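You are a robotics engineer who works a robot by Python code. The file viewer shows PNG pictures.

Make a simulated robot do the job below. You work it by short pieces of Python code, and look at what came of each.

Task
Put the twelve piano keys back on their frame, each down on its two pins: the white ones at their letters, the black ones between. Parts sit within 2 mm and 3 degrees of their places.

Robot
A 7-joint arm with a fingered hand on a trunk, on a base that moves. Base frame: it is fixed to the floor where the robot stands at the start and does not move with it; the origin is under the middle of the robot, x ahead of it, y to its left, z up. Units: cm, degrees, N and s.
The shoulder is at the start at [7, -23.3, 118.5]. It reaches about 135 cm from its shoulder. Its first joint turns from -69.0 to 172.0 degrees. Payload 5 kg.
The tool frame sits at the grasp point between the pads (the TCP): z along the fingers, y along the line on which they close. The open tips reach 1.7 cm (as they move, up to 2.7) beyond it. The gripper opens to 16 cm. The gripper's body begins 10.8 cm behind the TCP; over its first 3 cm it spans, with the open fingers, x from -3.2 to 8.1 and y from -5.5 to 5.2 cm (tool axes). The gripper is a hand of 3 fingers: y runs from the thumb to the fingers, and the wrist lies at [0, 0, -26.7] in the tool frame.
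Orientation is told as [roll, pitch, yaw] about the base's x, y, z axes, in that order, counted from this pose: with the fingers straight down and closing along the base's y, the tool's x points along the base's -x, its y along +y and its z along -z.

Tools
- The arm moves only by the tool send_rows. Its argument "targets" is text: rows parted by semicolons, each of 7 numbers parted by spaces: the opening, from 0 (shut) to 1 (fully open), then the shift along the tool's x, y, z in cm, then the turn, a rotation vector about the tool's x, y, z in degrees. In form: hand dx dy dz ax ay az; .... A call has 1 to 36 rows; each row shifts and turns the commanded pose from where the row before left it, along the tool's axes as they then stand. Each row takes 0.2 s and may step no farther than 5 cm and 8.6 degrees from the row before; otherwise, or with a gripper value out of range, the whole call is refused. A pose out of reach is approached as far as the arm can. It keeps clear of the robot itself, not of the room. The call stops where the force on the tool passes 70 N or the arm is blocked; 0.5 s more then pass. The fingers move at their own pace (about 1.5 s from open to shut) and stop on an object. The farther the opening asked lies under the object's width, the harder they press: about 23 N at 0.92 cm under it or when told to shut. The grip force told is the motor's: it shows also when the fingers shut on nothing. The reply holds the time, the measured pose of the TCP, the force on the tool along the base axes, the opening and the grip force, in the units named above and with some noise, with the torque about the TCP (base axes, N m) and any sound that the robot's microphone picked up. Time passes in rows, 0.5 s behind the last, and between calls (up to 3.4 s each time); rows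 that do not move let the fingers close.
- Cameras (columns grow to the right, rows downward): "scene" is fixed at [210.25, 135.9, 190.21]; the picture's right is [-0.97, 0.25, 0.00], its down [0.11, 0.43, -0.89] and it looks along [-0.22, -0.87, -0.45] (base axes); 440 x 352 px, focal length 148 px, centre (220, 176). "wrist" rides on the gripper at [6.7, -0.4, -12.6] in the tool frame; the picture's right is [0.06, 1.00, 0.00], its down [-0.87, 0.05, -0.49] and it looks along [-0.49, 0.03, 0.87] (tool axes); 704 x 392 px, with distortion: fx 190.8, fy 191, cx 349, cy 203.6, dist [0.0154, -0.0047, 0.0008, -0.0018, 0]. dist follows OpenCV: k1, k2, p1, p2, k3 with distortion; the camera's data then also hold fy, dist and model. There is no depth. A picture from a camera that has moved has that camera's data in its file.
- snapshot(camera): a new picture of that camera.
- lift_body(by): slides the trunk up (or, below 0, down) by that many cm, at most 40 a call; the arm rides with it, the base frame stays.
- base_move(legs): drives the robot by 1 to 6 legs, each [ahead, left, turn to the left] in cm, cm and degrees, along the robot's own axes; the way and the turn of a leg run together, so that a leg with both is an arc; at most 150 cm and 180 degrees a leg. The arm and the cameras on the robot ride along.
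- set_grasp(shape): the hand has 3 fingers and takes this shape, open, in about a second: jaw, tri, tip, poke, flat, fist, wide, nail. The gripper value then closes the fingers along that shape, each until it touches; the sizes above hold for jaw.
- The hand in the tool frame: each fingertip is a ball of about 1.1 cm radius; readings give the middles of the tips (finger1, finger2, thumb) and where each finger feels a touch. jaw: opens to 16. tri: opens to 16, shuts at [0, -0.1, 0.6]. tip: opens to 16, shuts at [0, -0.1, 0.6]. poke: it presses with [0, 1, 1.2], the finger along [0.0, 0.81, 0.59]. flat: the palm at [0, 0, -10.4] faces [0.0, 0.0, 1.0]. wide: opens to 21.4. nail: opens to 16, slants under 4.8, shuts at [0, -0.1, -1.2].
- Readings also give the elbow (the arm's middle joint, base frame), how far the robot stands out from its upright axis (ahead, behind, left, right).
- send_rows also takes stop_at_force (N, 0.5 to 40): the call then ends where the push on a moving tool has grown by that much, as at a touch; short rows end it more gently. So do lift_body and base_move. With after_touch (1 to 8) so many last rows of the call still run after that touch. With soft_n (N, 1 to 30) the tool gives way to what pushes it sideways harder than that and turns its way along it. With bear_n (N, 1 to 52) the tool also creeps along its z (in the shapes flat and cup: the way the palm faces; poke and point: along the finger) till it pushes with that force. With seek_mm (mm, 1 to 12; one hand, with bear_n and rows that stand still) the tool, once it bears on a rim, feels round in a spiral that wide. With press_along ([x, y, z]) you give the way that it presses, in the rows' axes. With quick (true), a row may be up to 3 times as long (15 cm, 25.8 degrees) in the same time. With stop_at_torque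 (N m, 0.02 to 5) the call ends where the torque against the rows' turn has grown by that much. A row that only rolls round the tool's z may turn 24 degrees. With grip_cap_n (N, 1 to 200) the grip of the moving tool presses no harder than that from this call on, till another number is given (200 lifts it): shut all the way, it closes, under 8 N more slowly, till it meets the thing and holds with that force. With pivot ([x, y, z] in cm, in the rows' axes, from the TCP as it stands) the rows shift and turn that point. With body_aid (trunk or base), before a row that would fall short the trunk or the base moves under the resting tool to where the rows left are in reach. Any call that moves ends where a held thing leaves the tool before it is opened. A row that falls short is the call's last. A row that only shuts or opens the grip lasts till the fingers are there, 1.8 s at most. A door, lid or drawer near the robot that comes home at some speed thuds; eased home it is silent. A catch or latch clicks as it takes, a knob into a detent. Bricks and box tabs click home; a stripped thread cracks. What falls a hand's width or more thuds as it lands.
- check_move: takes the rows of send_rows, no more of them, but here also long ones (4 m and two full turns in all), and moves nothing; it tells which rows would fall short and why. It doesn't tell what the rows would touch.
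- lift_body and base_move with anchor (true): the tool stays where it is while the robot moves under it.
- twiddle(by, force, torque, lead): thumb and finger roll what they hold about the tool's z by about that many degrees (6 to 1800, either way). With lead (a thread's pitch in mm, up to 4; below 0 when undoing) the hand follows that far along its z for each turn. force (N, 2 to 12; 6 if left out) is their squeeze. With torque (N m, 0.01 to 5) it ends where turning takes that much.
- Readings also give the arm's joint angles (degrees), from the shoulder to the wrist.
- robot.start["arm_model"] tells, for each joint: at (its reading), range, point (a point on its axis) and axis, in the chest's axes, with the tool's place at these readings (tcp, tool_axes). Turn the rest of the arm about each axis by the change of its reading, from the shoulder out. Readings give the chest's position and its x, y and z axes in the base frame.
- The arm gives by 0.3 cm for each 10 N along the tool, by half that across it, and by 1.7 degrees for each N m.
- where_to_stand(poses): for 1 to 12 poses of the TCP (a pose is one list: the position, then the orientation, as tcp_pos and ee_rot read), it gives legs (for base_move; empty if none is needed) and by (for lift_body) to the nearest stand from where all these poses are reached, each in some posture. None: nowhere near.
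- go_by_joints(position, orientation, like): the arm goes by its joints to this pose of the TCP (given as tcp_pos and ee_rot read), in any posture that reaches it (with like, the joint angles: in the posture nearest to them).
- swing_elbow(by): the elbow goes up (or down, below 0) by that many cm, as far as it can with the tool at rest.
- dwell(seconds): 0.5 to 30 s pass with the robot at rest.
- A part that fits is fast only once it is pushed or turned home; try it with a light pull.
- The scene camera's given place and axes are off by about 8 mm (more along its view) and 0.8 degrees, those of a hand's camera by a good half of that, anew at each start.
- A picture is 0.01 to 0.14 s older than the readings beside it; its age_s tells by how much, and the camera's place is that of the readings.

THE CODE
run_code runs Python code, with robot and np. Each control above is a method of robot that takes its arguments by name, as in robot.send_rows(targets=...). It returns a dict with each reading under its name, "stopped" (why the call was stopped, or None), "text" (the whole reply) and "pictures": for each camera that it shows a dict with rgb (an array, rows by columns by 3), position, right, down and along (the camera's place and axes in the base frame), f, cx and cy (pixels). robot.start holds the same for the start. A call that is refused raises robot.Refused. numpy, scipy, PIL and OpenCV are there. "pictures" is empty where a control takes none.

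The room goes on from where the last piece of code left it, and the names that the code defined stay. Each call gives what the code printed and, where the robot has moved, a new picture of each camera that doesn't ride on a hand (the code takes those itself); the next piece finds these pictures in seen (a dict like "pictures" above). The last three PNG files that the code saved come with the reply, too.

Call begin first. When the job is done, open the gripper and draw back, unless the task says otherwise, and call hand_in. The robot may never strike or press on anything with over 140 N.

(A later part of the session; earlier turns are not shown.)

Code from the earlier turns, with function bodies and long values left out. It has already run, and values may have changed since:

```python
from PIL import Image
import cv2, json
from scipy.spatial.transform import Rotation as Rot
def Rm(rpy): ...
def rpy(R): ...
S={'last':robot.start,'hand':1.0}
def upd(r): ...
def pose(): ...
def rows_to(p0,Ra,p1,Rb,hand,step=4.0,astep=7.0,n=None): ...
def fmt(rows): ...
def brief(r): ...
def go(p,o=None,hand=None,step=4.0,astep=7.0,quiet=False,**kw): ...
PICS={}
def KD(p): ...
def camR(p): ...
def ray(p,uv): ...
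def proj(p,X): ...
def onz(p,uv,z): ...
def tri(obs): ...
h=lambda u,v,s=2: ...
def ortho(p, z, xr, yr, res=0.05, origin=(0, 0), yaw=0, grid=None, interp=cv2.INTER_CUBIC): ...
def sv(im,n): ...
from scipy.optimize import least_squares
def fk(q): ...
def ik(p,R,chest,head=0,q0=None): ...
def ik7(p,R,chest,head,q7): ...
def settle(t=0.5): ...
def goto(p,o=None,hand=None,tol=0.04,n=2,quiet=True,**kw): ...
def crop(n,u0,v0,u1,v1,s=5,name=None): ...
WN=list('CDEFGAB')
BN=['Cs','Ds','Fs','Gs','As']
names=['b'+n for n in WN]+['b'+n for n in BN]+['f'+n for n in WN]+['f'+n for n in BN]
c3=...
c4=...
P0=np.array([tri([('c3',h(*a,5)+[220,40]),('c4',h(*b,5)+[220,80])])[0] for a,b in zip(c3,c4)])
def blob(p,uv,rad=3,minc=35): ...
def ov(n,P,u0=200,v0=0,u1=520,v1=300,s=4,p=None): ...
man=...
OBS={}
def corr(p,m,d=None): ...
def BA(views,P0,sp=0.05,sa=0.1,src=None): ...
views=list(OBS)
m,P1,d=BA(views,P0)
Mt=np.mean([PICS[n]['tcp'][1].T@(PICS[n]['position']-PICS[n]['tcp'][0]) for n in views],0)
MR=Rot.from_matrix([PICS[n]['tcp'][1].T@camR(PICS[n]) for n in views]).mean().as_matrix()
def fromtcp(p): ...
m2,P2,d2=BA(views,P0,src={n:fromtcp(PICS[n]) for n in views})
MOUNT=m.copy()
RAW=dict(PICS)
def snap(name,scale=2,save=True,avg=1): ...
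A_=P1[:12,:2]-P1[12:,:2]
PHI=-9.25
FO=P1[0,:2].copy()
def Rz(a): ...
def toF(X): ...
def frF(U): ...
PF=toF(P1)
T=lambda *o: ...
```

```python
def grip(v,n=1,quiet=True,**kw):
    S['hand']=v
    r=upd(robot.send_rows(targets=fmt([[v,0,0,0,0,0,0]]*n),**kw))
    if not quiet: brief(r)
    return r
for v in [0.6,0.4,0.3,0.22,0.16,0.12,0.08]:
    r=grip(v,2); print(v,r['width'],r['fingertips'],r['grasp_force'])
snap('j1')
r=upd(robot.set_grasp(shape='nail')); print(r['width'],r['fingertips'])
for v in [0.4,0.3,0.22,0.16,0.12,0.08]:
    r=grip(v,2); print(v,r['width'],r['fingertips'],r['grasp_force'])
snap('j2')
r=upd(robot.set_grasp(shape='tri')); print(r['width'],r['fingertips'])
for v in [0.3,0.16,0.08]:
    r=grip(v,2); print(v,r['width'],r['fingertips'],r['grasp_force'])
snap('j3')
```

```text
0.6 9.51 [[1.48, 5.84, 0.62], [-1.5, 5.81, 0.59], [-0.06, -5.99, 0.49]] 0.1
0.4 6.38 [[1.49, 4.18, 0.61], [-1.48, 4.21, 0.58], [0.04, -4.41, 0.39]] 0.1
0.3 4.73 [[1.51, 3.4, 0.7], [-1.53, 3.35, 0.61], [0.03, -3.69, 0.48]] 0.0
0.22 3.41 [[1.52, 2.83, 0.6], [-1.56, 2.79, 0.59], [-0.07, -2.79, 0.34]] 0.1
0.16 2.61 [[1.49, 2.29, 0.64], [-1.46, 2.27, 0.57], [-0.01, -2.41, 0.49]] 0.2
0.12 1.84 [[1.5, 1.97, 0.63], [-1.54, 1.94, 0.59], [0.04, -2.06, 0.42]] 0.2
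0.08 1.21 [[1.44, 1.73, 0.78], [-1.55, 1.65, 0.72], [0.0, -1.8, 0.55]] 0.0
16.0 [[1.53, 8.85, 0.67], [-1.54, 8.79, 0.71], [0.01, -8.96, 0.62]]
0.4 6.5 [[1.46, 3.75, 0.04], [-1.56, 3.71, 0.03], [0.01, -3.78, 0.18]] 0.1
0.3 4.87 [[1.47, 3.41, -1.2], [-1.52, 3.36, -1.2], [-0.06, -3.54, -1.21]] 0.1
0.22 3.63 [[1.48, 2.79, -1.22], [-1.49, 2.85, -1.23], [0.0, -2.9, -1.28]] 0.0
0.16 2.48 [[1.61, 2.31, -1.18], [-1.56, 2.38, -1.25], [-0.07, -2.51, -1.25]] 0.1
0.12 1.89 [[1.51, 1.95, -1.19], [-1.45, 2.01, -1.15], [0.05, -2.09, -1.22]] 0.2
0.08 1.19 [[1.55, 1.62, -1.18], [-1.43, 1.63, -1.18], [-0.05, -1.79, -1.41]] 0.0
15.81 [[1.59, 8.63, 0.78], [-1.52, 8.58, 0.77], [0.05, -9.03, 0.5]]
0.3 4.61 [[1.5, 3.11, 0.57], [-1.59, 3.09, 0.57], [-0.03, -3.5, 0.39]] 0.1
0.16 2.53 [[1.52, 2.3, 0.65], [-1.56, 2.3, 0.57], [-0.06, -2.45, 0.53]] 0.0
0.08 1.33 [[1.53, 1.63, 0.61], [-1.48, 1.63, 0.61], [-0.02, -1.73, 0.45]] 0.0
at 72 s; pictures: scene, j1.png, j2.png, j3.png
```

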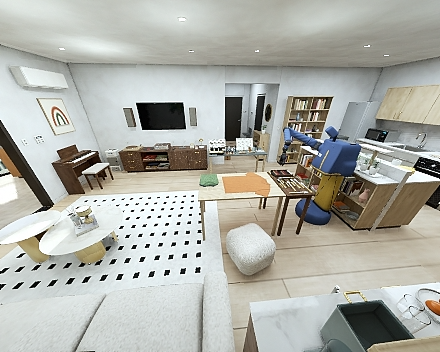

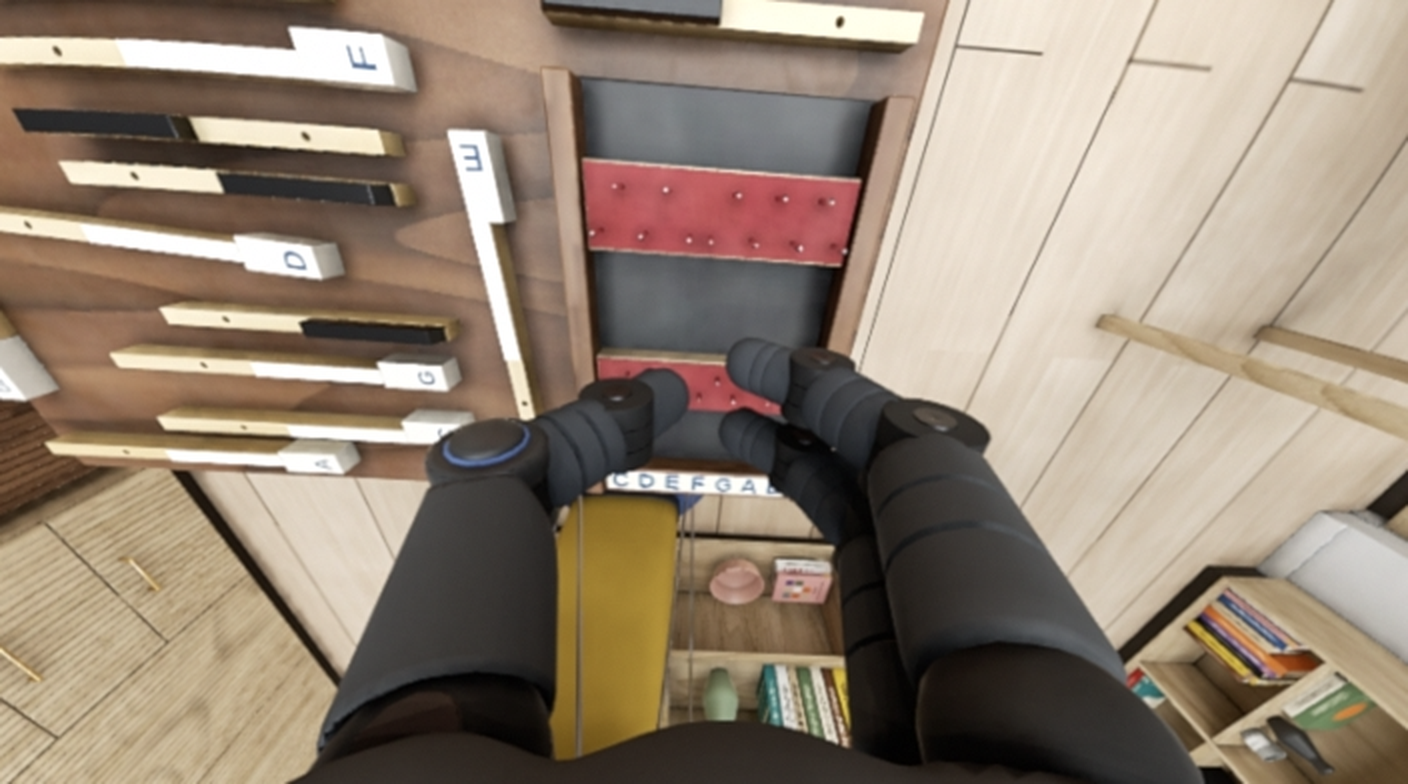

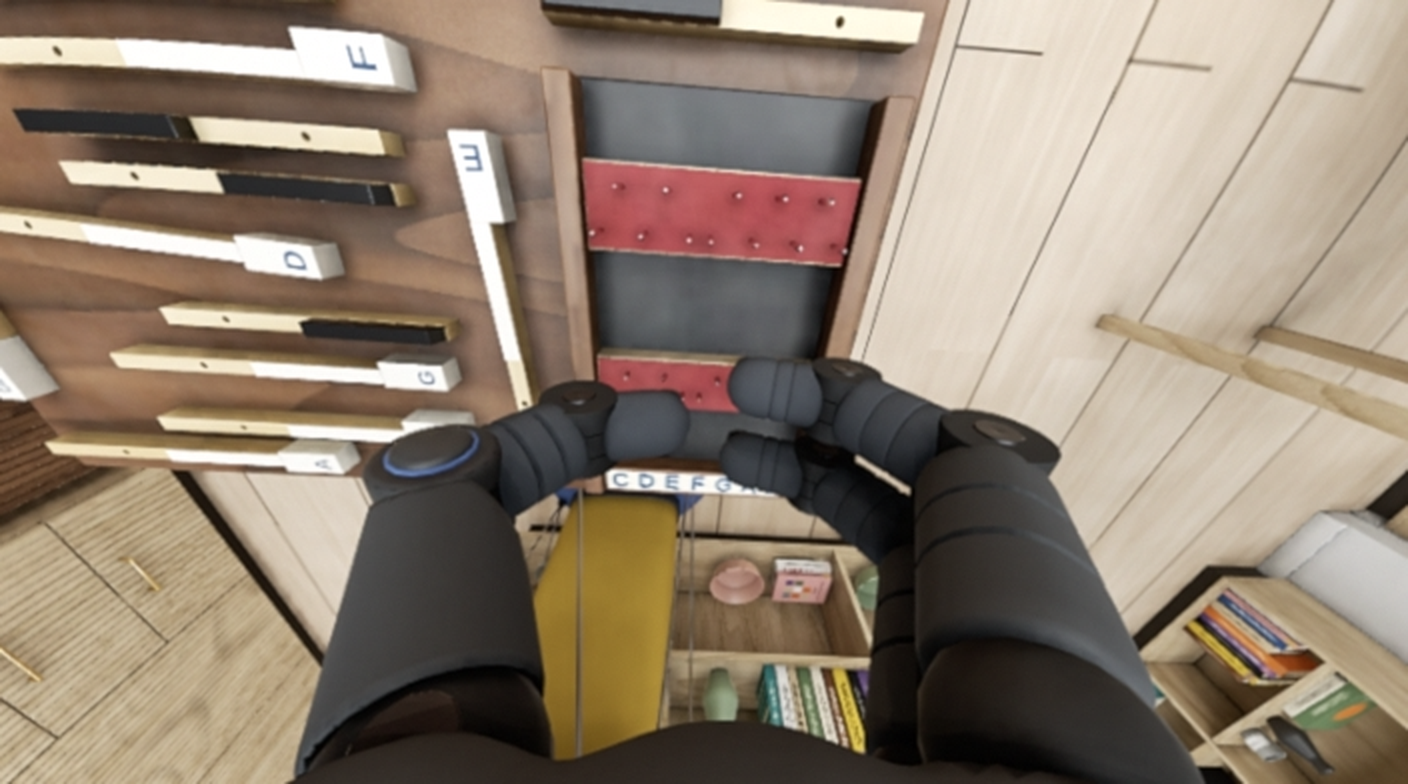

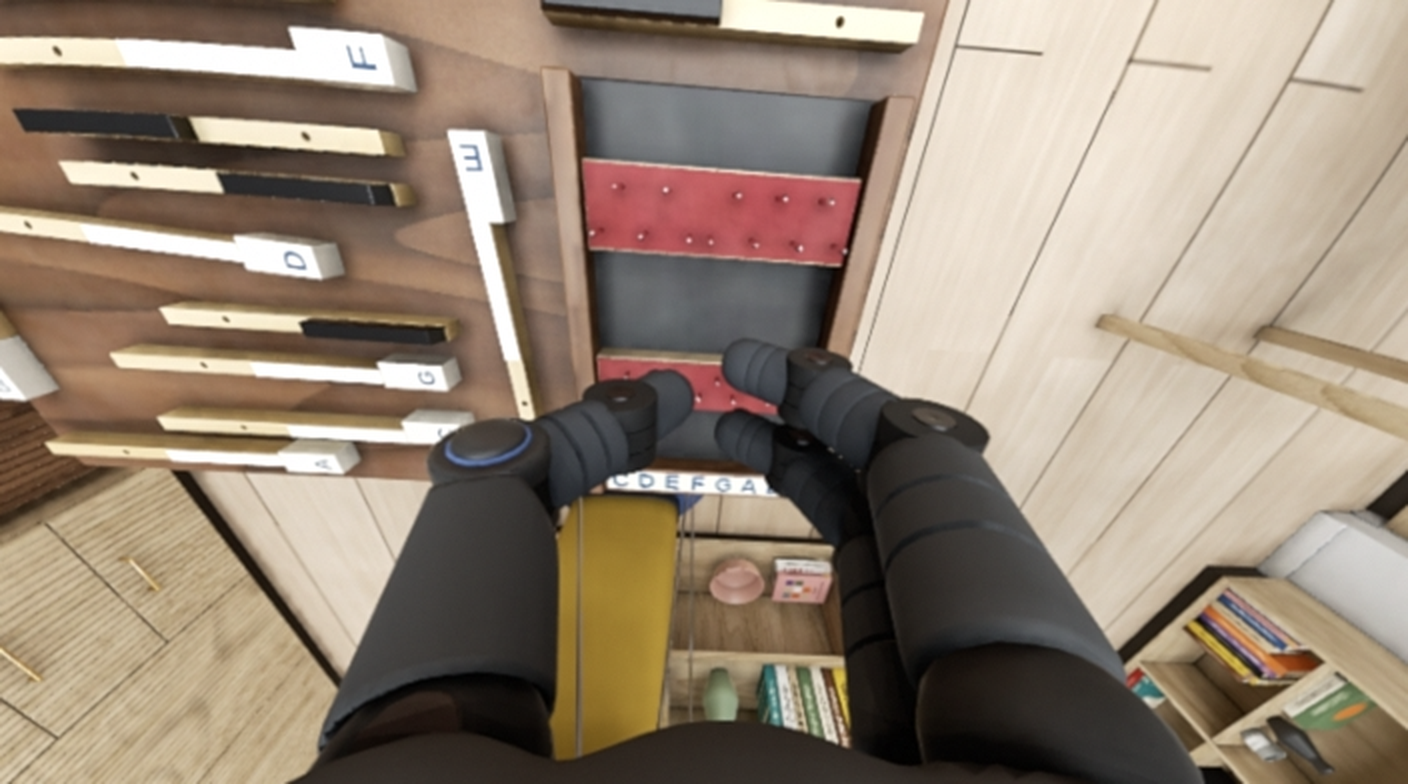

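```python
r=upd(robot.set_grasp(shape='jaw')); S['hand']=0.22; grip(0.22,2)
def chk(p,o):
    p0,Ra=pose(); r=robot.check_move(targets=fmt(rows_to(p0,Ra,np.array(p,float),Rm(o),S['hand'],8,15))); return r['text']
print(chk([69,1,90],[0,0,171])); print(chk([69,1,79.5],[0,0,171]))
r=go([69,1,92],[0,0,171]); r=settle(); print(r['text']); snap('d0')
```

```text
every row is in reach
fingertips at the last pose, as now bent (base frame): [[70.2, -2.0, 89.0], [67.3, -1.5, 89.0], [69.6, 4.0, 89.1]]
every row is in reach
fingertips at the last pose, as now bent (base frame): [[70.2, -2.0, 78.5], [67.3, -1.5, 78.5], [69.6, 4.0, 78.6]]
t 79.5 pos [69.31, 1.32, 91.72] rot [0.1, 0.0, 171.3] F [-0.8, 0.9, -0.4] M [0.03, -0.02, -0.02] w 3.52 g 0.0 stop None
clock: 80.0
tcp_pos: [69.32, 1.3, 91.72]
ee_rot: [0.1, 0.0, 171.3]
contact_force: [0.6, 0.3, -0.2]
mean force: [0.02, -0.22, 0.12]
moment: [0.0, 0.01, 0.0]
width: 3.52
grasp_force: 0.1
shape: jaw
fingertips: [[1.51, 2.81, 0.68], [-1.47, 2.82, 0.62], [0.03, -3.02, 0.5]]
joint angles: [109.1, -19.2, -110.0, 72.9, -69.8, 24.4, -86.6]
elbow: [51.89, -36.79, 138.98]
trunk travel left (down, up): [-62.5, 31.5]
robot x, y, heading: [-4.02, -27.19, -8.5]
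stands out: [77.2, 28.0, 47.1, 32.1]
chest position: [-3.33, -26.86, 123.33]
chest axes: [[0.9887, -0.1501, -0.0047], [0.1501, 0.9887, -0.0004], [0.0047, -0.0003, 1.0]]
at 80 s; pictures: scene, d0.png
```

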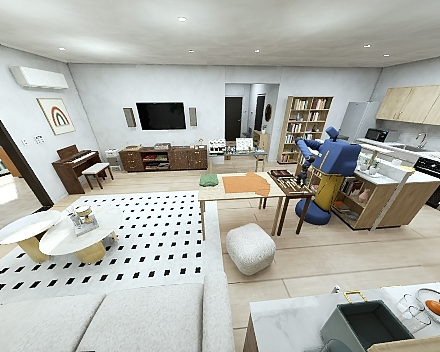

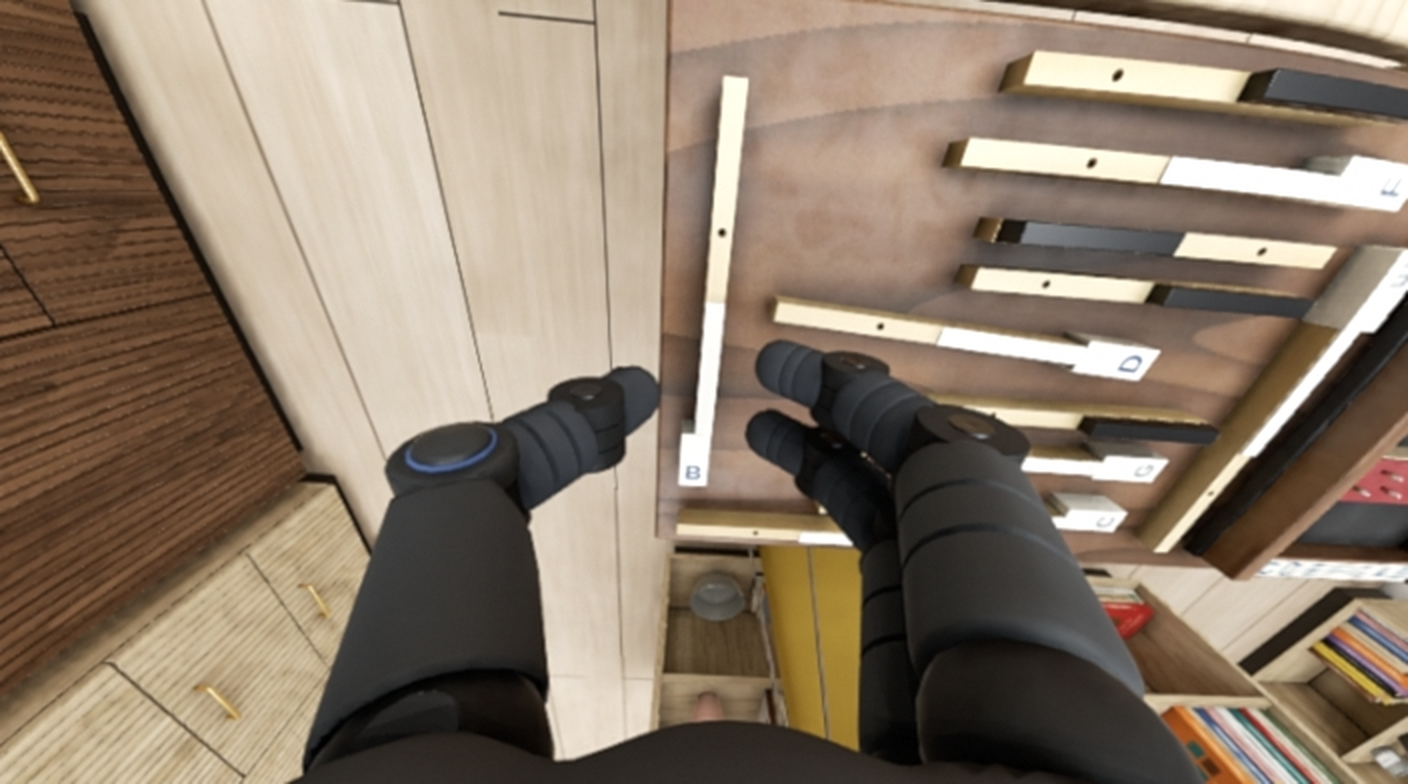

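```python
grip(0.08,2)
goto([76,-7,85],[0,0,171],quiet=False); snap('d1')
goto([76,-7,80.2],[0,0,171],quiet=False); snap('d2')
r=upd(robot.send_rows(targets=fmt([[0.08,0,0,0.15,0,0,0]]*14),stop_at_force=3)); print(r['text'])
r=settle(1); print(r['text'])
snap('d3',save=False)
r=go([76,-7,85],[0,0,171])
```

```text
t 85.3 pos [76.11, -6.73, 84.99] rot [0.1, -0.4, 170.9] F [-0.2, -0.2, 0.0] M [0.02, -0.01, -0.03] w 1.18 g 0.1 stop None
t 89.0 pos [75.96, -7.15, 80.15] rot [0.0, -0.1, 171.0] F [-0.1, 0.0, 0.1] M [0.0, 0.0, -0.02] w 1.18 g 0.0 stop None
clock: 90.4
tcp_pos: [75.98, -7.22, 79.73]
ee_rot: [0.0, -0.1, 171.0]
contact_force: [0.9, 0.1, 1.5]
moment: [0.01, -0.03, -0.03]
width: 1.21
grasp_force: 0.1
shape: jaw
fingertips: [[1.52, 1.72, 0.64], [-1.49, 1.71, 0.68], [-0.01, -1.85, 0.42]]
touch: [-, -, [0.0, -2.02, 1.87]]
joint angles: [101.6, -15.1, -118.9, 69.7, -63.3, 21.0, -92.6]
elbow: [53.98, -41.07, 132.49]
joints allow a turn about the tool's z of: [270.0, -100.0]
trunk travel left (down, up): [-62.2, 31.8]
robot x, y, heading: [-4.02, -27.19, -8.5]
stands out: [84.9, 28.0, 38.9, 31.8]
chest position: [-3.25, -27.01, 123.2]
chest axes: [[0.9887, -0.1501, -0.005], [0.1501, 0.9887, 0.0001], [0.005, -0.0008, 1.0]]
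stopped in row 4: the force on the tool changed by as much as was asked; the commanded pose now lies on the row's line, as far along as the tool got
clock: 91.4
tcp_pos: [75.95, -7.16, 79.85]
ee_rot: [0.0, -0.1, 171.0]
contact_force: [0.0, 0.1, 1.7]
mean force: [0.05, -0.07, 1.05]
moment: [0.02, 0.0, 0.01]
width: 1.26
grasp_force: 0.1
shape: jaw
fingertips: [[1.52, 1.72, 0.64], [-1.49, 1.71, 0.68], [0.0, -1.87, 0.47]]
touch: [-, -, [0.05, -2.1, 1.82]]
joint angles: [101.6, -15.0, -118.9, 69.8, -63.3, 20.9, -92.6]
elbow: [54.1, -41.33, 132.16]
trunk travel left (down, up): [-62.2, 31.8]
robot x, y, heading: [-4.02, -27.19, -8.5]
stands out: [84.9, 28.0, 38.8, 31.8]
chest position: [-3.24, -27.01, 123.2]
chest axes: [[0.9887, -0.1501, -0.005], [0.1501, 0.9887, 0.0001], [0.005, -0.0008, 1.0]]
t 93.0 pos [75.91, -7.12, 84.92] rot [0.0, -0.1, 171.0] F [-0.3, -0.2, 0.2] M [0.0, 0.0, 0.0] w 1.31 g 0.1 stop None
at 93 s; pictures: scene, d1.png, d2.png
```

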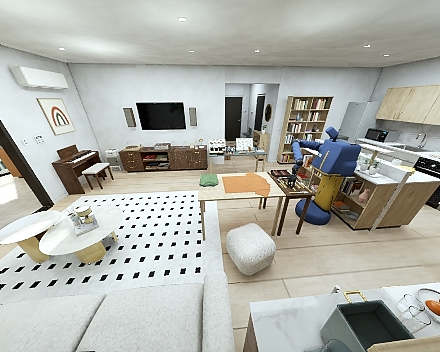

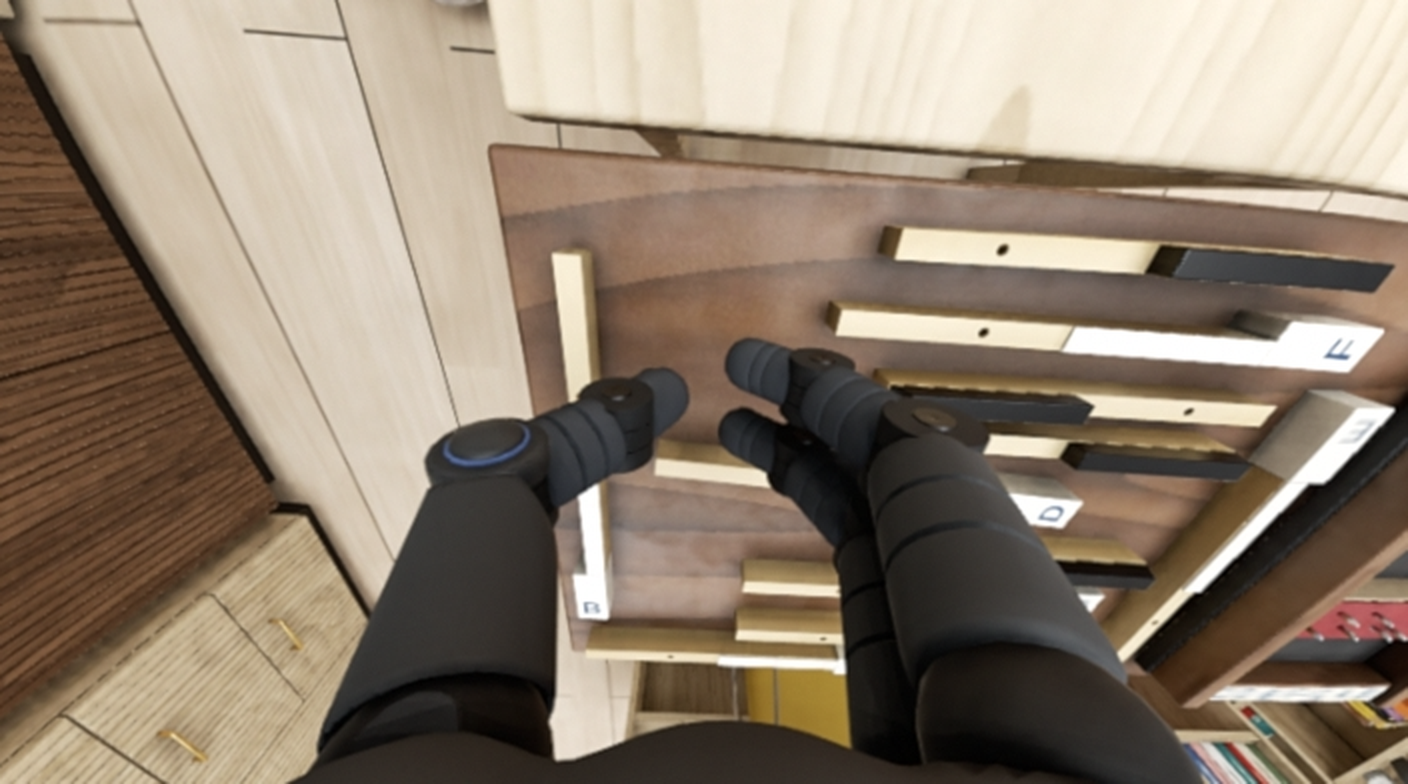

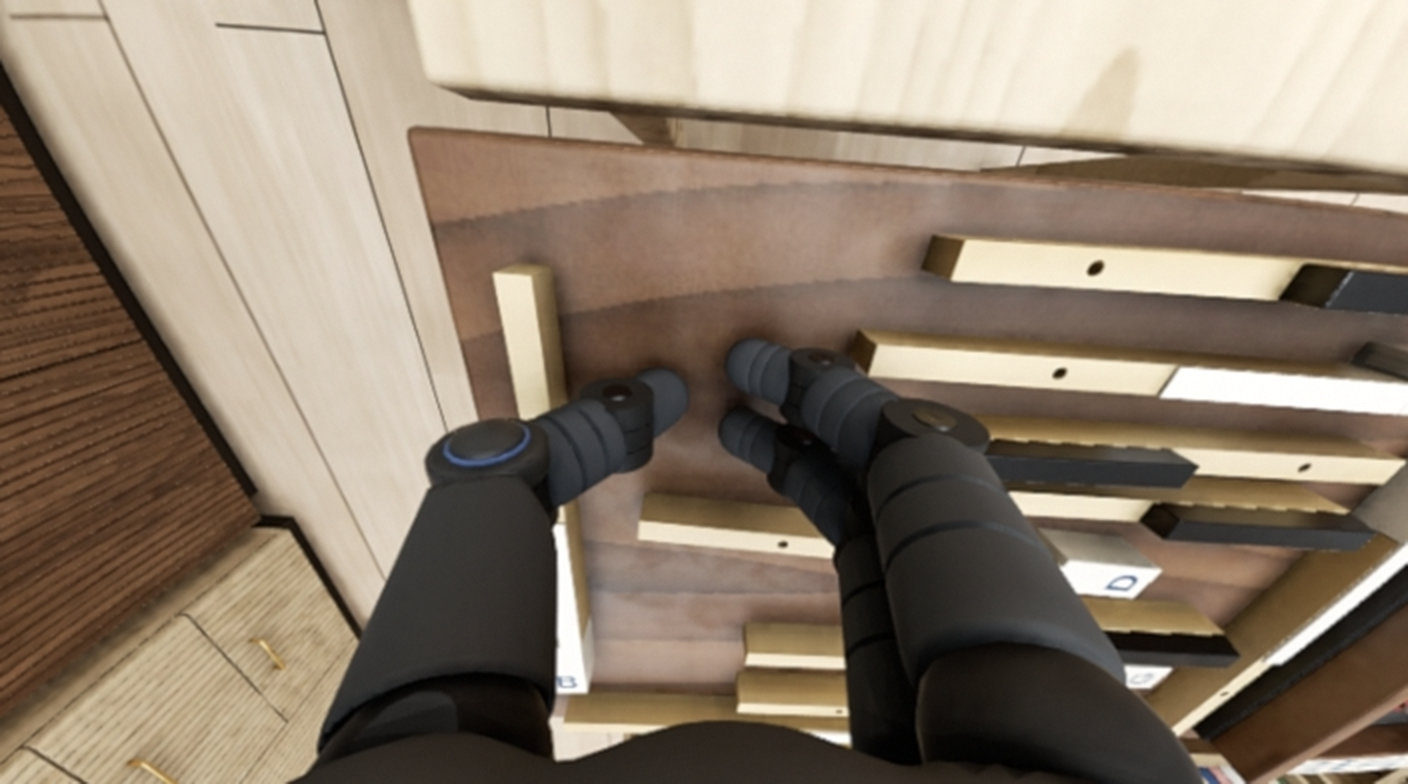

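```python
def sweep(a,b,xr,yr,zs,origin=(0,0),yaw=0):
    out=[]
    for z in zs:
        A=ortho(PICS[a],z,xr,yr,0.05,origin,yaw).astype(np.float32).mean(2);B=ortho(PICS[b],z,xr,yr,0.05,origin,yaw).astype(np.float32).mean(2)
        A=cv2.GaussianBlur(A,(0,0),2)-cv2.GaussianBlur(A,(0,0),10);B=cv2.GaussianBlur(B,(0,0),2)-cv2.GaussianBlur(B,(0,0),10)
        out.append(np.corrcoef(A.ravel(),B.ravel())[0,1])
    return zs[int(np.argmax(out))],max(out)
zs=np.arange(76.5,79,0.05)
print(sweep('d1','d2',(78,82.5),(-13,-2),zs),sweep('d0','d2',(78,82.5),(-13,-2),zs),sweep('d0','d1',(78,82.5),(-13,-2),zs))
print(tri([('d0',h(1117,75)),('d1',h(1002,249)),('d2',h(1095,267))]))
print(tri([('d0',h(1091,162)),('d1',h(983,332)),('d2',h(1059,372))]))
go([76,-7,90],[0,0,171],quiet=True)
go([58,-55.5,90],[0,0,171],quiet=True)
go([58,-55.5,88],[0,0,171],quiet=True); settle(1)
def pnp(p,P=None,rad=3,prior=(0.3,0.3),ret=False,use=None):
    P=P1 if P is None else P
    g=proj(p,P); ob={i:b for i,b in ((i,blob(p,q,rad=rad)) for i,q in enumerate(g) if use is None or i in use) if b is not None}
    ii=list(ob); U=np.array([ob[i] for i in ii])
    f=lambda d:np.r_[((proj(corr(p,np.zeros(6),d),P[ii])-U)/0.2).ravel(),d[:3]/prior[0],d[3:]/prior[1]]
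    s=least_squares(f,np.zeros(6),loss='soft_l1',f_scale=1.5)
    return s.x,len(ii),0.2*np.sqrt(np.mean(s.fun[:-6]**2))
def logstep(dv):
    upd(robot.send_rows(targets=fmt([[S['hand'],*dv]]))); r=settle(0.5); p=snap('t',save=False); d_,n,e=pnp(p,prior=(0.1,0.1))
    print(np.array(dv),'tcp',toF(r['tcp_pos']),r['ee_rot'],'cam',toF(p['position']),'d',d_,n,round(e,2))
logstep([0]*6)
for i in range(4): logstep([0,0.05,0,0,0,0])
for i in range(6): logstep([0,-0.05,0,0,0,0])
for i in range(4): logstep([0.05,0,0,0,0,0])
for i in range(6): logstep([-0.05,0,0,0,0,0])
```

```text
(np.float64(77.14999999999996), np.float64(0.8720365548219764)) (np.float64(77.79999999999993), np.float64(0.39690749868343655)) (np.float64(77.99999999999991), np.float64(0.581534174746857))
(array([ 79.73, -20.36,  79.48]), [array([0.2, 0.4]), array([-1.2, -0. ]), array([ 1.5, -0.6])])
(array([ 76.04, -20.41,  79.63]), [array([0.4, 0.4]), array([-1.4, -0.3]), array([ 1.5, -0.2])])
[0 0 0 0 0 0] tcp [-4.81 -6.57 87.98] [0.3, -0.1, 171.0] cam [  2.27  -5.85 100.41] d [-0.02 -0.1   0.07  0.01  0.06  0.01] 14 0.17
[0.   0.05 0.   0.   0.   0.  ] tcp [-4.95 -6.73 87.98] [0.3, -0.1, 171.0] cam [  2.14  -5.91 100.58] d [ 0.06 -0.09 -0.08  0.05 -0.03 -0.04] 12 0.17
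[0.   0.05 0.   0.   0.   0.  ] tcp [-4.94 -6.72 88.04] [0.3, -0.1, 171.0] cam [  2.23  -6.01 100.63] d [ 0.01  0.01 -0.05  0.05 -0.01 -0.06] 14 0.09
[0.   0.05 0.   0.   0.   0.  ] tcp [-4.8  -6.78 88.12] [0.3, -0.1, 171.0] cam [  2.17  -6.06 100.6 ] d [ 0.06 -0.05  0.04  0.04  0.02 -0.08] 14 0.36
[0.   0.05 0.   0.   0.   0.  ] tcp [-4.8  -6.78 88.12] [0.3, -0.1, 171.0] cam [  2.16  -6.06 100.6 ] d [ 0.07 -0.05  0.04  0.02  0.04 -0.04] 14 0.28
[ 0.   -0.05  0.    0.    0.    0.  ] tcp [-4.8  -6.78 88.12] [0.3, -0.1, 171.0] cam [  2.16  -6.06 100.6 ] d [ 0.07 -0.05  0.04  0.03  0.04 -0.08] 14 0.35
[ 0.   -0.05  0.    0.    0.    0.  ] tcp [-4.81 -6.68 88.07] [0.3, -0.1, 171.0] cam [  2.22  -5.98 100.68] d [ 0.03  0.   -0.09 -0.   -0.09 -0.05] 14 0.11
[ 0.   -0.05  0.    0.    0.    0.  ] tcp [-4.81 -6.68 88.07] [0.3, -0.1, 171.0] cam [  2.22  -5.98 100.68] d [ 0.03  0.01 -0.09 -0.01 -0.09 -0.05] 14 0.12
[ 0.   -0.05  0.    0.    0.    0.  ] tcp [-4.7  -6.51 88.08] [0.3, -0.1, 171.0] cam [  2.19  -5.88 100.67] d [ 0.12 -0.03 -0.11  0.05  0.02 -0.05] 14 0.11
[ 0.   -0.05  0.    0.    0.    0.  ] tcp [-4.74 -6.48 88.11] [0.3, -0.1, 171.0] cam [  2.31  -5.77 100.62] d [-0.03 -0.07 -0.01 -0.01  0.02 -0.07] 13 0.09
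[ 0.   -0.05  0.    0.    0.    0.  ] tcp [-4.74 -6.48 88.11] [0.3, -0.1, 171.0] cam [  2.31  -5.77 100.61] d [-0.02 -0.07 -0.01  0.01  0.03 -0.06] 13 0.07
[0.05 0.   0.   0.   0.   0.  ] tcp [-4.76 -6.6  88.19] [0.3, -0.1, 171.0] cam [  2.27  -5.76 100.66] d [ 0.03 -0.01 -0.01  0.01 -0.04  0.02] 14 0.15
[0.05 0.   0.   0.   0.   0.  ] tcp [-4.73 -6.58 88.08] [0.3, -0.1, 171.0] cam [  2.3   -5.78 100.6 ] d [ 0.   -0.07 -0.04 -0.   -0.05  0.01] 15 0.15
[0.05 0.   0.   0.   0.   0.  ] tcp [-4.73 -6.58 88.09] [0.3, -0.1, 171.0] cam [  2.3   -5.78 100.61] d [ 0.   -0.07 -0.04 -0.   -0.05  0.02] 15 0.15
[0.05 0.   0.   0.   0.   0.  ] tcp [-4.56 -6.53 87.95] [0.3, -0.1, 171.0] cam [  2.41  -5.79 100.6 ] d [ 0.01 -0.06 -0.06  0.04  0.   -0.03] 15 0.07
[-0.05  0.    0.    0.    0.    0.  ] tcp [-4.56 -6.54 87.95] [0.3, -0.1, 171.0] cam [  2.42  -5.8  100.6 ] d [ 0.02 -0.05 -0.06  0.03  0.05 -0.04] 15 0.25
[-0.05  0.    0.    0.    0.    0.  ] tcp [-4.7  -6.54 88.17] [0.3, -0.1, 171.0] cam [  2.21  -5.77 100.71] d [ 0.09 -0.08 -0.11  0.    0.01 -0.04] 15 0.12
[-0.05  0.    0.    0.    0.    0.  ] tcp [-4.8  -6.5  88.13] [0.3, -0.1, 171.0] cam [  2.21  -5.77 100.71] d [ 0.03 -0.05 -0.06  0.02 -0.05  0.01] 13 0.1
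[-0.05  0.    0.    0.    0.    0.  ] tcp [-4.8  -6.49 88.13] [0.3, -0.1, 171.0] cam [  2.21  -5.77 100.71] d [ 0.03 -0.04 -0.06  0.01 -0.05  0.02] 13 0.1
[-0.05  0.    0.    0.    0.    0.  ] tcp [-4.78 -6.45 88.06] [0.3, -0.1, 171.0] cam [  2.15  -5.7  100.6 ] d [-0.   -0.06  0.02 -0.    0.02  0.02] 14 0.12
[-0.05  0.    0.    0.    0.    0.  ] tcp [-4.94 -6.44 88.09] [0.3, -0.1, 171.0] cam [  2.2   -5.79 100.51] d [-0.1   0.01  0.04  0.01  0.02  0.01] 14 0.08
at 120 s; pictures: scene
```

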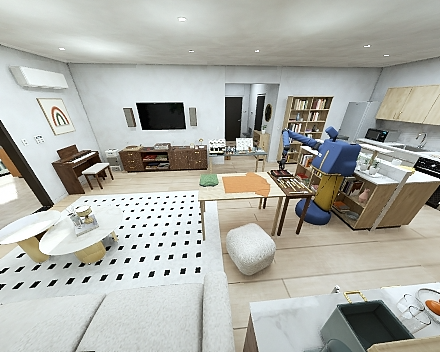

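```python
go([58,-55.5,94],[0,0,171],quiet=True); grip(1.0,2)
def Rt(yaw,ax=0,ay=0): return Rm([0,0,yaw])@Rot.from_euler('xy',[ax,ay],degrees=True).as_matrix()
ev=[]
for k,(u,v,z,ax,ay) in enumerate([(-6,-7,93,22,0),(-6,-8,93,-22,0),(-2,-7.5,90,0,22),(-8,-7.5,90,0,-20),(-6,3,90,0,0),(-6,-18,90,0,0),(-6,-7.5,88,0,0)]):
    r=go(frF([u,v,z]),Rt(171,ax,ay),quiet=True); settle(1.0); n='e%d'%k; p=snap(n,save=False,avg=2); ev.append(n)
    OBS[n]={i:b for i,b in ((i,blob(p,q,rad=4)) for i,q in enumerate(proj(p,P1))) if b is not None}
    print(n,len(OBS[n]),r['stopped'],'out of reach' in r['text'])
go(frF([-6,-7.5,92]),[0,0,171],quiet=True)
views=list(OBS)
m,P2,d=BA(views,P1,sp=0.06,sa=0.08,src=RAW); print(m);print(d);print(toF(P2))
```

```text
e0 23 None False
e1 20 None False
e2 20 None False
e3 17 None False
e4 15 None False
e5 20 None False
e6 24 None False
cost 121.13289039238956 rms px 0.15558469606311062
[-0.19 -0.2  -0.3   0.28 -0.13  0.03]
[[-0.01  0.01 -0.   -0.01  0.01  0.01]
 [ 0.05 -0.    0.04 -0.    0.03 -0.08]
 [ 0.05 -0.    0.01 -0.01 -0.01  0.  ]
 [-0.07  0.06  0.01  0.03  0.03  0.1 ]
 [-0.   -0.02  0.06  0.01  0.02 -0.04]
 [ 0.01  0.04  0.    0.02 -0.03 -0.01]
 [ 0.02 -0.01 -0.05  0.04 -0.02 -0.09]
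 [ 0.01  0.06  0.06  0.03  0.    0.04]
 [-0.05  0.02  0.    0.02  0.    0.09]
 [-0.05 -0.05 -0.05 -0.08  0.01  0.07]
 [ 0.01 -0.09  0.05 -0.02  0.03 -0.01]
 [ 0.05 -0.03  0.04  0.   -0.02  0.01]
 [ 0.08 -0.02 -0.14 -0.04 -0.05  0.03]
 [-0.05  0.03 -0.03  0.01  0.01 -0.08]
 [-0.04 -0.01  0.04 -0.02  0.01  0.03]
 [-0.    0.   -0.1   0.02 -0.01 -0.08]]
[[  0.    -0.02  84.  ]
 [  0.    -2.89  84.02]
 [ -0.01  -5.74  84.02]
 [ -0.01  -7.09  84.03]
 [ -0.02  -9.79  84.01]
 [ -0.03 -12.48  84.04]
 [ -0.03 -15.17  84.04]
 [  2.5   -1.46  84.01]
 [  2.49  -4.32  84.02]
 [  2.48  -8.44  84.04]
 [  2.48 -11.14  84.03]
 [  2.48 -13.83  84.02]
 [-11.54   0.02  82.46]
 [-11.54  -2.84  82.51]
 [-11.56  -5.71  82.51]
 [-11.57  -7.05  82.5 ]
 [-11.56  -9.74  82.52]
 [-11.57 -12.45  82.52]
 [-11.58 -15.14  82.5 ]
 [-10.04  -1.41  82.51]
 [-10.04  -4.28  82.51]
 [-10.05  -8.4   82.52]
 [-10.07 -11.1   82.53]
 [-10.06 -13.79  82.53]]
at 140 s; pictures: scene
```

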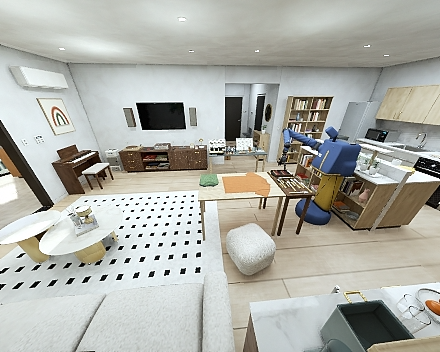

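```python
from scipy.ndimage import gaussian_filter1d, gaussian_filter
MOUNT=m.copy()
for n in list(RAW): PICS[n]=corr(RAW[n],MOUNT,d[views.index(n)] if n in views else None)
VV=dict(zip(WN,[0,-2.85,-5.70,-7.05,-9.733,-12.417,-15.10])); VV.update(zip(BN,[-1.425,-4.275,-8.392,-11.075,-13.758]))
PM=np.array([[0,VV[n],84.02] for n in WN]+[[2.5,VV[n],84.02] for n in BN]+[[-11.5,VV[n],82.52] for n in WN]+[[-10,VV[n],82.52] for n in BN])
s=least_squares(lambda x:(PM@Rz(x[2]).T+[x[0],x[1],0]-P2)[:,:2].ravel(),[*FO,PHI]); FO=s.x[:2];PHI=s.x[2]; print(FO,PHI,np.abs(s.fun).max())
P1=frF(PM)
# calibrated mount in the tool frame
Mt2=Mt+MR@MOUNT[:3]; MR2=MR@Rot.from_rotvec(np.radians(MOUNT[3:])).as_matrix(); print(Mt2)
def tool_of(p):
    R=camR(p)@MR2.T; return p['position']-R@Mt2,R
def strip(p,X,R,sr,tr,res=0.02,dz=0):
    ss=np.arange(sr[1],sr[0],-res);ts=np.arange(tr[1],tr[0],-res);Tt,Ss=np.meshgrid(ts,ss)
    P=X+np.outer(Ss.ravel(),R[:,0])+np.outer(Tt.ravel(),R[:,1])+dz*R[:,2]
    uv=proj(p,P).astype(np.float32).reshape(*Ss.shape,2)
    return cv2.remap(np.ascontiguousarray(p['rgb']),uv[...,0],uv[...,1],cv2.INTER_CUBIC),ss,ts
def findhole(p,X,R,w=0.5):
    im,ss,ts=strip(p,X,R,(-w-.3,w+.3),(-w-.3,w+.3)); g=gaussian_filter(im.astype(float).mean(2),2)
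    # ring-minus-centre score
    sc=gaussian_filter(g,14)-gaussian_filter(g,5); ok=(np.abs(ss)[:,None]<=w)&(np.abs(ts)[None,:]<=w)
    k=np.zeros((49,49));yy,xx=np.mgrid[-24:25,-24:25];rr=np.hypot(yy,xx)*0.02
    rings=[cv2.filter2D(g,-1,(lambda m_:m_/m_.sum())(((rr>0.32)&(rr<0.45)&(np.cos(np.arctan2(yy,xx)-a)>0.7)).astype(float))) for a in np.arange(4)*np.pi/2]
    sc=np.min(rings,0)-gaussian_filter(g,4); sc[~ok]=-1e9
    j,i=np.unravel_index(sc.argmax(),sc.shape); s0,t0=ss[j],ts[i]
    for it in range(3):
        rr=np.hypot(ss[:,None]-s0,ts[None,:]-t0); bg=np.median(g[(rr>0.36)&(rr<0.46)]); lo=g[rr<0.2].min()
        wt=np.clip((bg-g)/(bg-lo)-0.25,0,0.4)*(rr<0.4); s0=(wt.sum(1)@ss)/wt.sum();t0=(wt.sum(0)@ts)/wt.sum()
    dia=2*np.sqrt((((bg-g)/(bg-lo)>0.5)&(rr<0.4)).sum()*0.0004/np.pi)
    return s0,t0,dia,bg-lo
def edges(p,X,R,slist,hw=0.625,win=0.3,dz=0,ln=0.4):
    out=[]
    for s_ in slist:
        im,ss,ts=strip(p,X,R,(s_-ln,s_+ln),(-1.6,1.6),dz=dz); g=im.astype(float).mean(2).mean(0); gr=gaussian_filter1d(g,1.5,order=1)
        e=[]
        for sg in (1,-1):
            ok=np.abs(ts-sg*hw)<win; y=np.where(ok,sg*gr,-1e9); i=y.argmax(); wv=np.clip(sg*gr-0.5*y[i],0,None)*(np.abs(ts-ts[i])<0.2)
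            e.append((wv@ts/max(wv.sum(),1e-9),y[i]))
        out.append([s_,e[0][0],e[1][0],e[0][1],e[1][1]])
    return np.array(out)
def meas(p,X,R,slist,hw=0.625,w=0.6,it=3,verbose=True,dzf=lambda s:0,win=0.35):
    X=np.array(X,float);R=R.copy()
    for k in range(it):
        s0,t0,dia,c=findhole(p,X,R,w if k==0 else 0.2); X=X+s0*R[:,0]+t0*R[:,1]
        E=np.vstack([edges(p,X,R,[s_],hw,win if k==0 else 0.25,dz=dzf(s_)) for s_ in slist]); mid=(E[:,1]+E[:,2])/2; wd=E[:,1]-E[:,2]
        ok=np.abs(wd-np.median(wd))<0.12
        f=least_squares(lambda x:(x[0]+x[1]*E[ok,0]-mid[ok])/0.02,[0,0],loss='soft_l1'); a,b=f.x
        R=R@Rz(np.degrees(np.arctan(b)))
    if verbose: print('hole dia %.2f contrast %.0f, line off %.3f, widths'%(dia,c,a),wd,'res',mid-a-b*E[:,0])
    return X+0.5*a*R[:,1],R
def showkey(p,X,R,name,sr=(-20,8),tr=(-4,4),res=0.02,hw=0.625,extra=None):
    im,ss,ts=strip(p,X,R,sr,tr,res); im=im.copy()
    for t in (-hw,hw): im[::8,int(round((tr[1]-t)/res))]=(255,0,0)
    cv2.circle(im,(int(round(tr[1]/res)),int(round(sr[1]/res))),int(0.35/res),(0,255,0),1)
    for s_ in range(int(np.ceil(sr[0])),int(sr[1])+1):
        r_=int(round((sr[1]-s_)/res)); cv2.line(im,(0,r_),(12,r_),(0,255,255),1); cv2.putText(im,str(s_),(14,r_+4),0,0.4,(0,255,255),1)
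    im=np.ascontiguousarray(np.rot90(im,-1))
    if name: sv(im,name)
    return im
def yawof(R): return np.degrees(np.arctan2(R[1,0],R[0,0]))
ZW=79.8
X,R=meas(PICS['d0'],onz(PICS['d0'],h(722,232),ZW)[0],Rz(-9),[6,4.5,3,1.5,-1.5,-3,-5,-7,-9,-11]); print(X,yawof(R))
KB=(X,R)
go([71,1,92],[0,0,171],hand=0.16,quiet=True)
go(np.r_[(X-4*R[:,0])[:2],84.5],Rt(yawof(R)+180,-3),quiet=True); settle(1)
p=snap('d4',avg=2)
X,R=meas(p,X,R,[4.5,3,1.5,-1.5,-3,-5,-7,-9,-11]); print(X,yawof(R)); showkey(p,X,R,'k')
print(tri([('d0',proj(PICS['d0'],KB[0])[0]),('d4',proj(p,X)[0])]))
```

```text
[ 63.8  -49.46] -9.41389743043958 0.03647414055112108
[  7.06  -0.57 -12.74]
hole dia 0.39 contrast 215, line off 0.010, widths [1.25 1.25 1.27 1.27 1.29 1.28 1.31 1.35 1.34 1.36] res [-0.   -0.   -0.   -0.01  0.01  0.02 -0.   -0.   -0.   -0.  ]
[74.39 -0.28 79.8 ] -9.416739169629409
hole dia 0.44 contrast 175, line off 0.007, widths [1.24 1.25 1.27 1.29 1.28 1.31 1.31 1.3  1.31] res [-0.01  0.    0.01  0.01 -0.   -0.   -0.   -0.    0.  ]
[74.41 -0.31 79.8 ] -9.368865141590188
(array([74.37, -0.3 , 79.58]), [array([0.1, 0. ]), array([-0.2, -0. ])])
at 146 s; pictures: scene, d4.png, k.png
```

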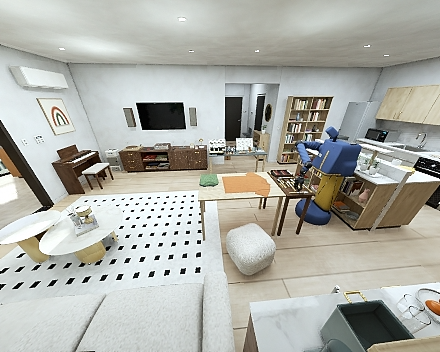

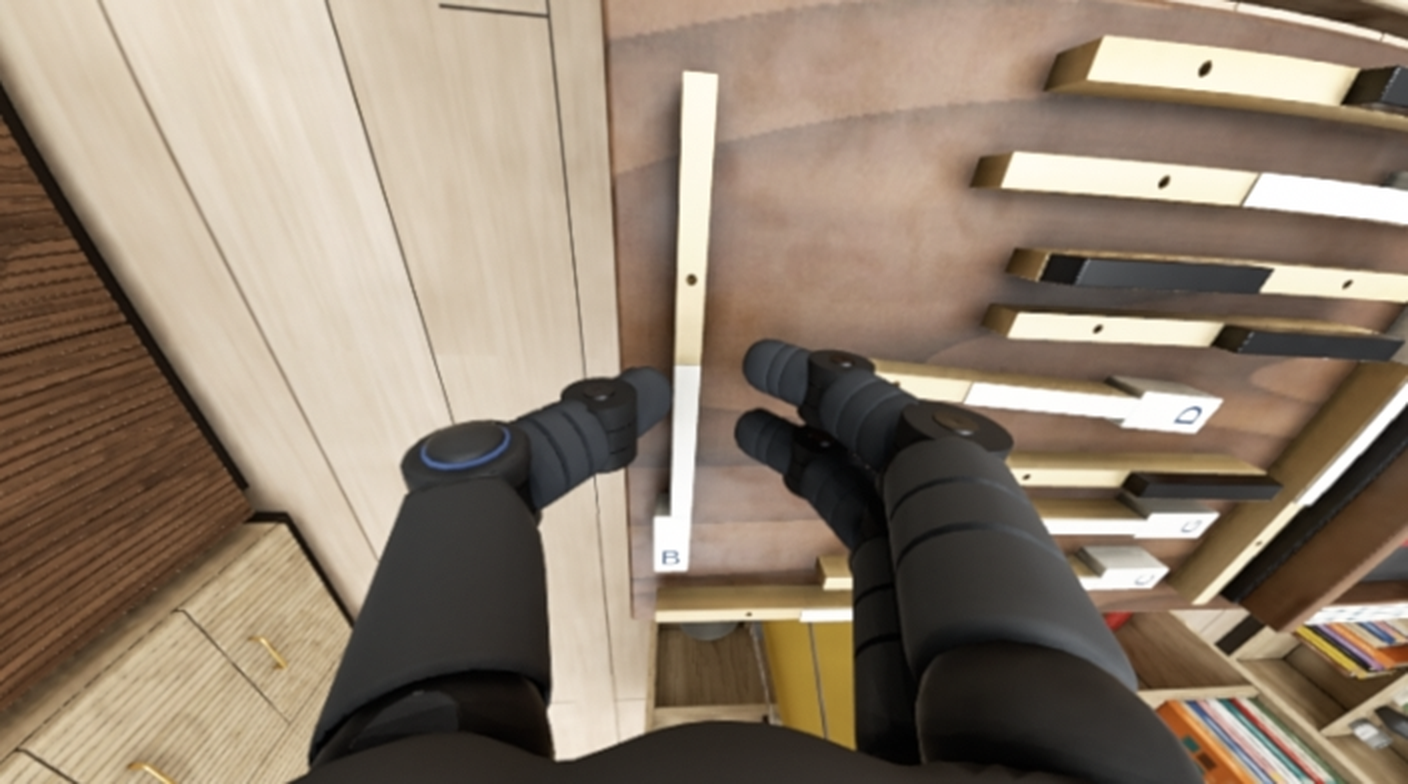

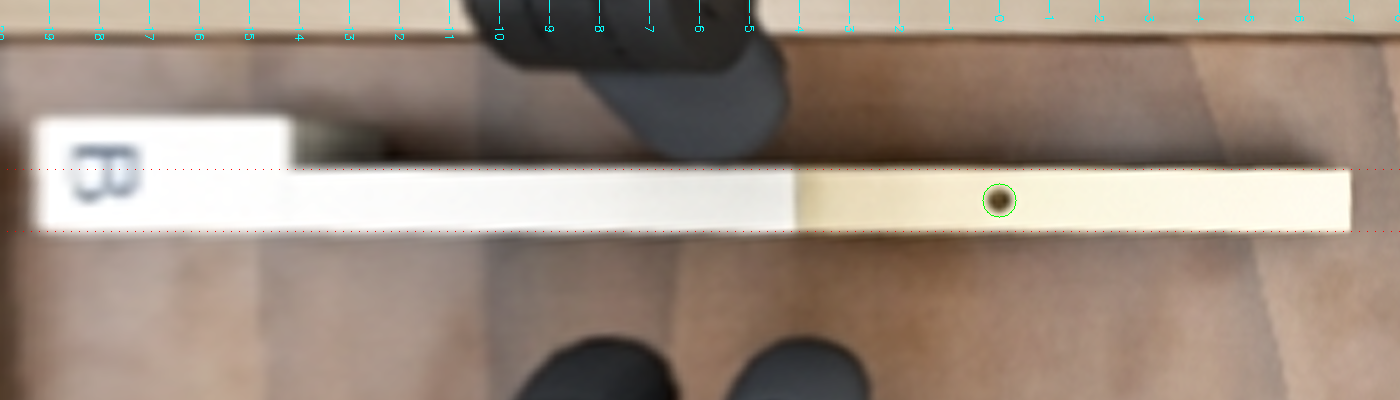

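```python
def rel(dw,rot=None,hand=None,step=4.0,astep=7.0,n=None,still=0,**kw):
    # shift (base axes) and turn (rotvec, base axes) of the commanded pose; R from tracked orientation
    if hand is None: hand=S['hand']
    S['hand']=hand
    Ra=S.get('R',None); Ra=pose()[1] if Ra is None else Ra
    Rb=Ra if rot is None else Rot.from_rotvec(np.radians(rot)).as_matrix()@Ra
    rows=rows_to(np.zeros(3),Ra,np.array(dw,float),Rb,hand,step,astep,n)+[[hand,0,0,0,0,0,0]]*still
    return upd(robot.send_rows(targets=fmt(rows),**kw))
def mf(t=1.0):
    r=settle(t); return np.array(r['mean force'])
KB=(X,R)
go(np.r_[(X-4*R[:,0]+2.3*R[:,1])[:2],82.6],quiet=True); r=settle(0.5); brief(r)
r=rel([0,0,-1.6],step=0.1,stop_at_force=2); print(r['text'])
r=settle(1); print(r['text']); p=snap('d5'); print(tool_of(p)[0])
r=rel([0,0,1.5]); brief(r)
```

```text
t 147.3 pos [71.06, 2.51, 82.45] rot [3.3, 0.2, 170.2] F [0.7, -1.0, -0.7] M [-0.02, -0.03, 0.0] w 2.55 g 0.0 stop None
clock: 149.9
tcp_pos: [70.79, 2.59, 81.93]
ee_rot: [3.3, 0.2, 170.2]
contact_force: [1.0, -0.6, -0.5]
moment: [0.02, -0.02, 0.0]
width: 2.55
grasp_force: 0.1
shape: jaw
fingertips: [[1.5, 2.39, 0.63], [-1.56, 2.32, 0.61], [0.0, -2.5, 0.45]]
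joint angles: [96.8, -23.5, -108.7, 61.5, -77.2, 14.9, -93.6]
elbow: [52.78, -33.14, 128.29]
joints allow a turn about the tool's z of: [270.0, -80.0]
trunk travel left (down, up): [-62.7, 31.3]
robot x, y, heading: [-4.02, -27.19, -8.5]
stands out: [78.3, 28.0, 48.5, 32.3]
chest position: [-3.32, -26.86, 123.71]
chest axes: [[0.9887, -0.1501, -0.0048], [0.1501, 0.9887, -0.0006], [0.0048, -0.0001, 1.0]]
stopped in row 10: the force on the tool changed by as much as was asked; the commanded pose now lies on the row's line, as far along as the tool got
clock: 150.9
tcp_pos: [70.8, 2.59, 81.93]
ee_rot: [3.3, 0.2, 170.2]
contact_force: [0.3, 0.0, -0.8]
mean force: [-0.28, 0.12, 0.2]
moment: [-0.01, -0.01, 0.01]
width: 2.55
grasp_force: 0.0
shape: jaw
fingertips: [[1.5, 2.39, 0.63], [-1.56, 2.32, 0.61], [0.0, -2.5, 0.45]]
joint angles: [96.8, -23.5, -108.7, 61.6, -77.2, 14.9, -93.6]
elbow: [52.78, -33.14, 128.29]
trunk travel left (down, up): [-62.7, 31.3]
robot x, y, heading: [-4.02, -27.19, -8.5]
stands out: [78.3, 28.0, 48.5, 32.3]
chest position: [-3.32, -26.86, 123.71]
chest axes: [[0.9887, -0.1501, -0.0048], [0.1501, 0.9887, -0.0006], [0.0048, -0.0001, 1.0]]
[70.74  2.48 82.06]
t 151.5 pos [70.79, 2.33, 83.38] rot [3.3, 0.2, 170.3] F [0.5, 0.2, 0.0] M [-0.01, -0.02, -0.01] w 2.55 g 0.0 stop None
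at 151 s; pictures: scene, d5.png
```

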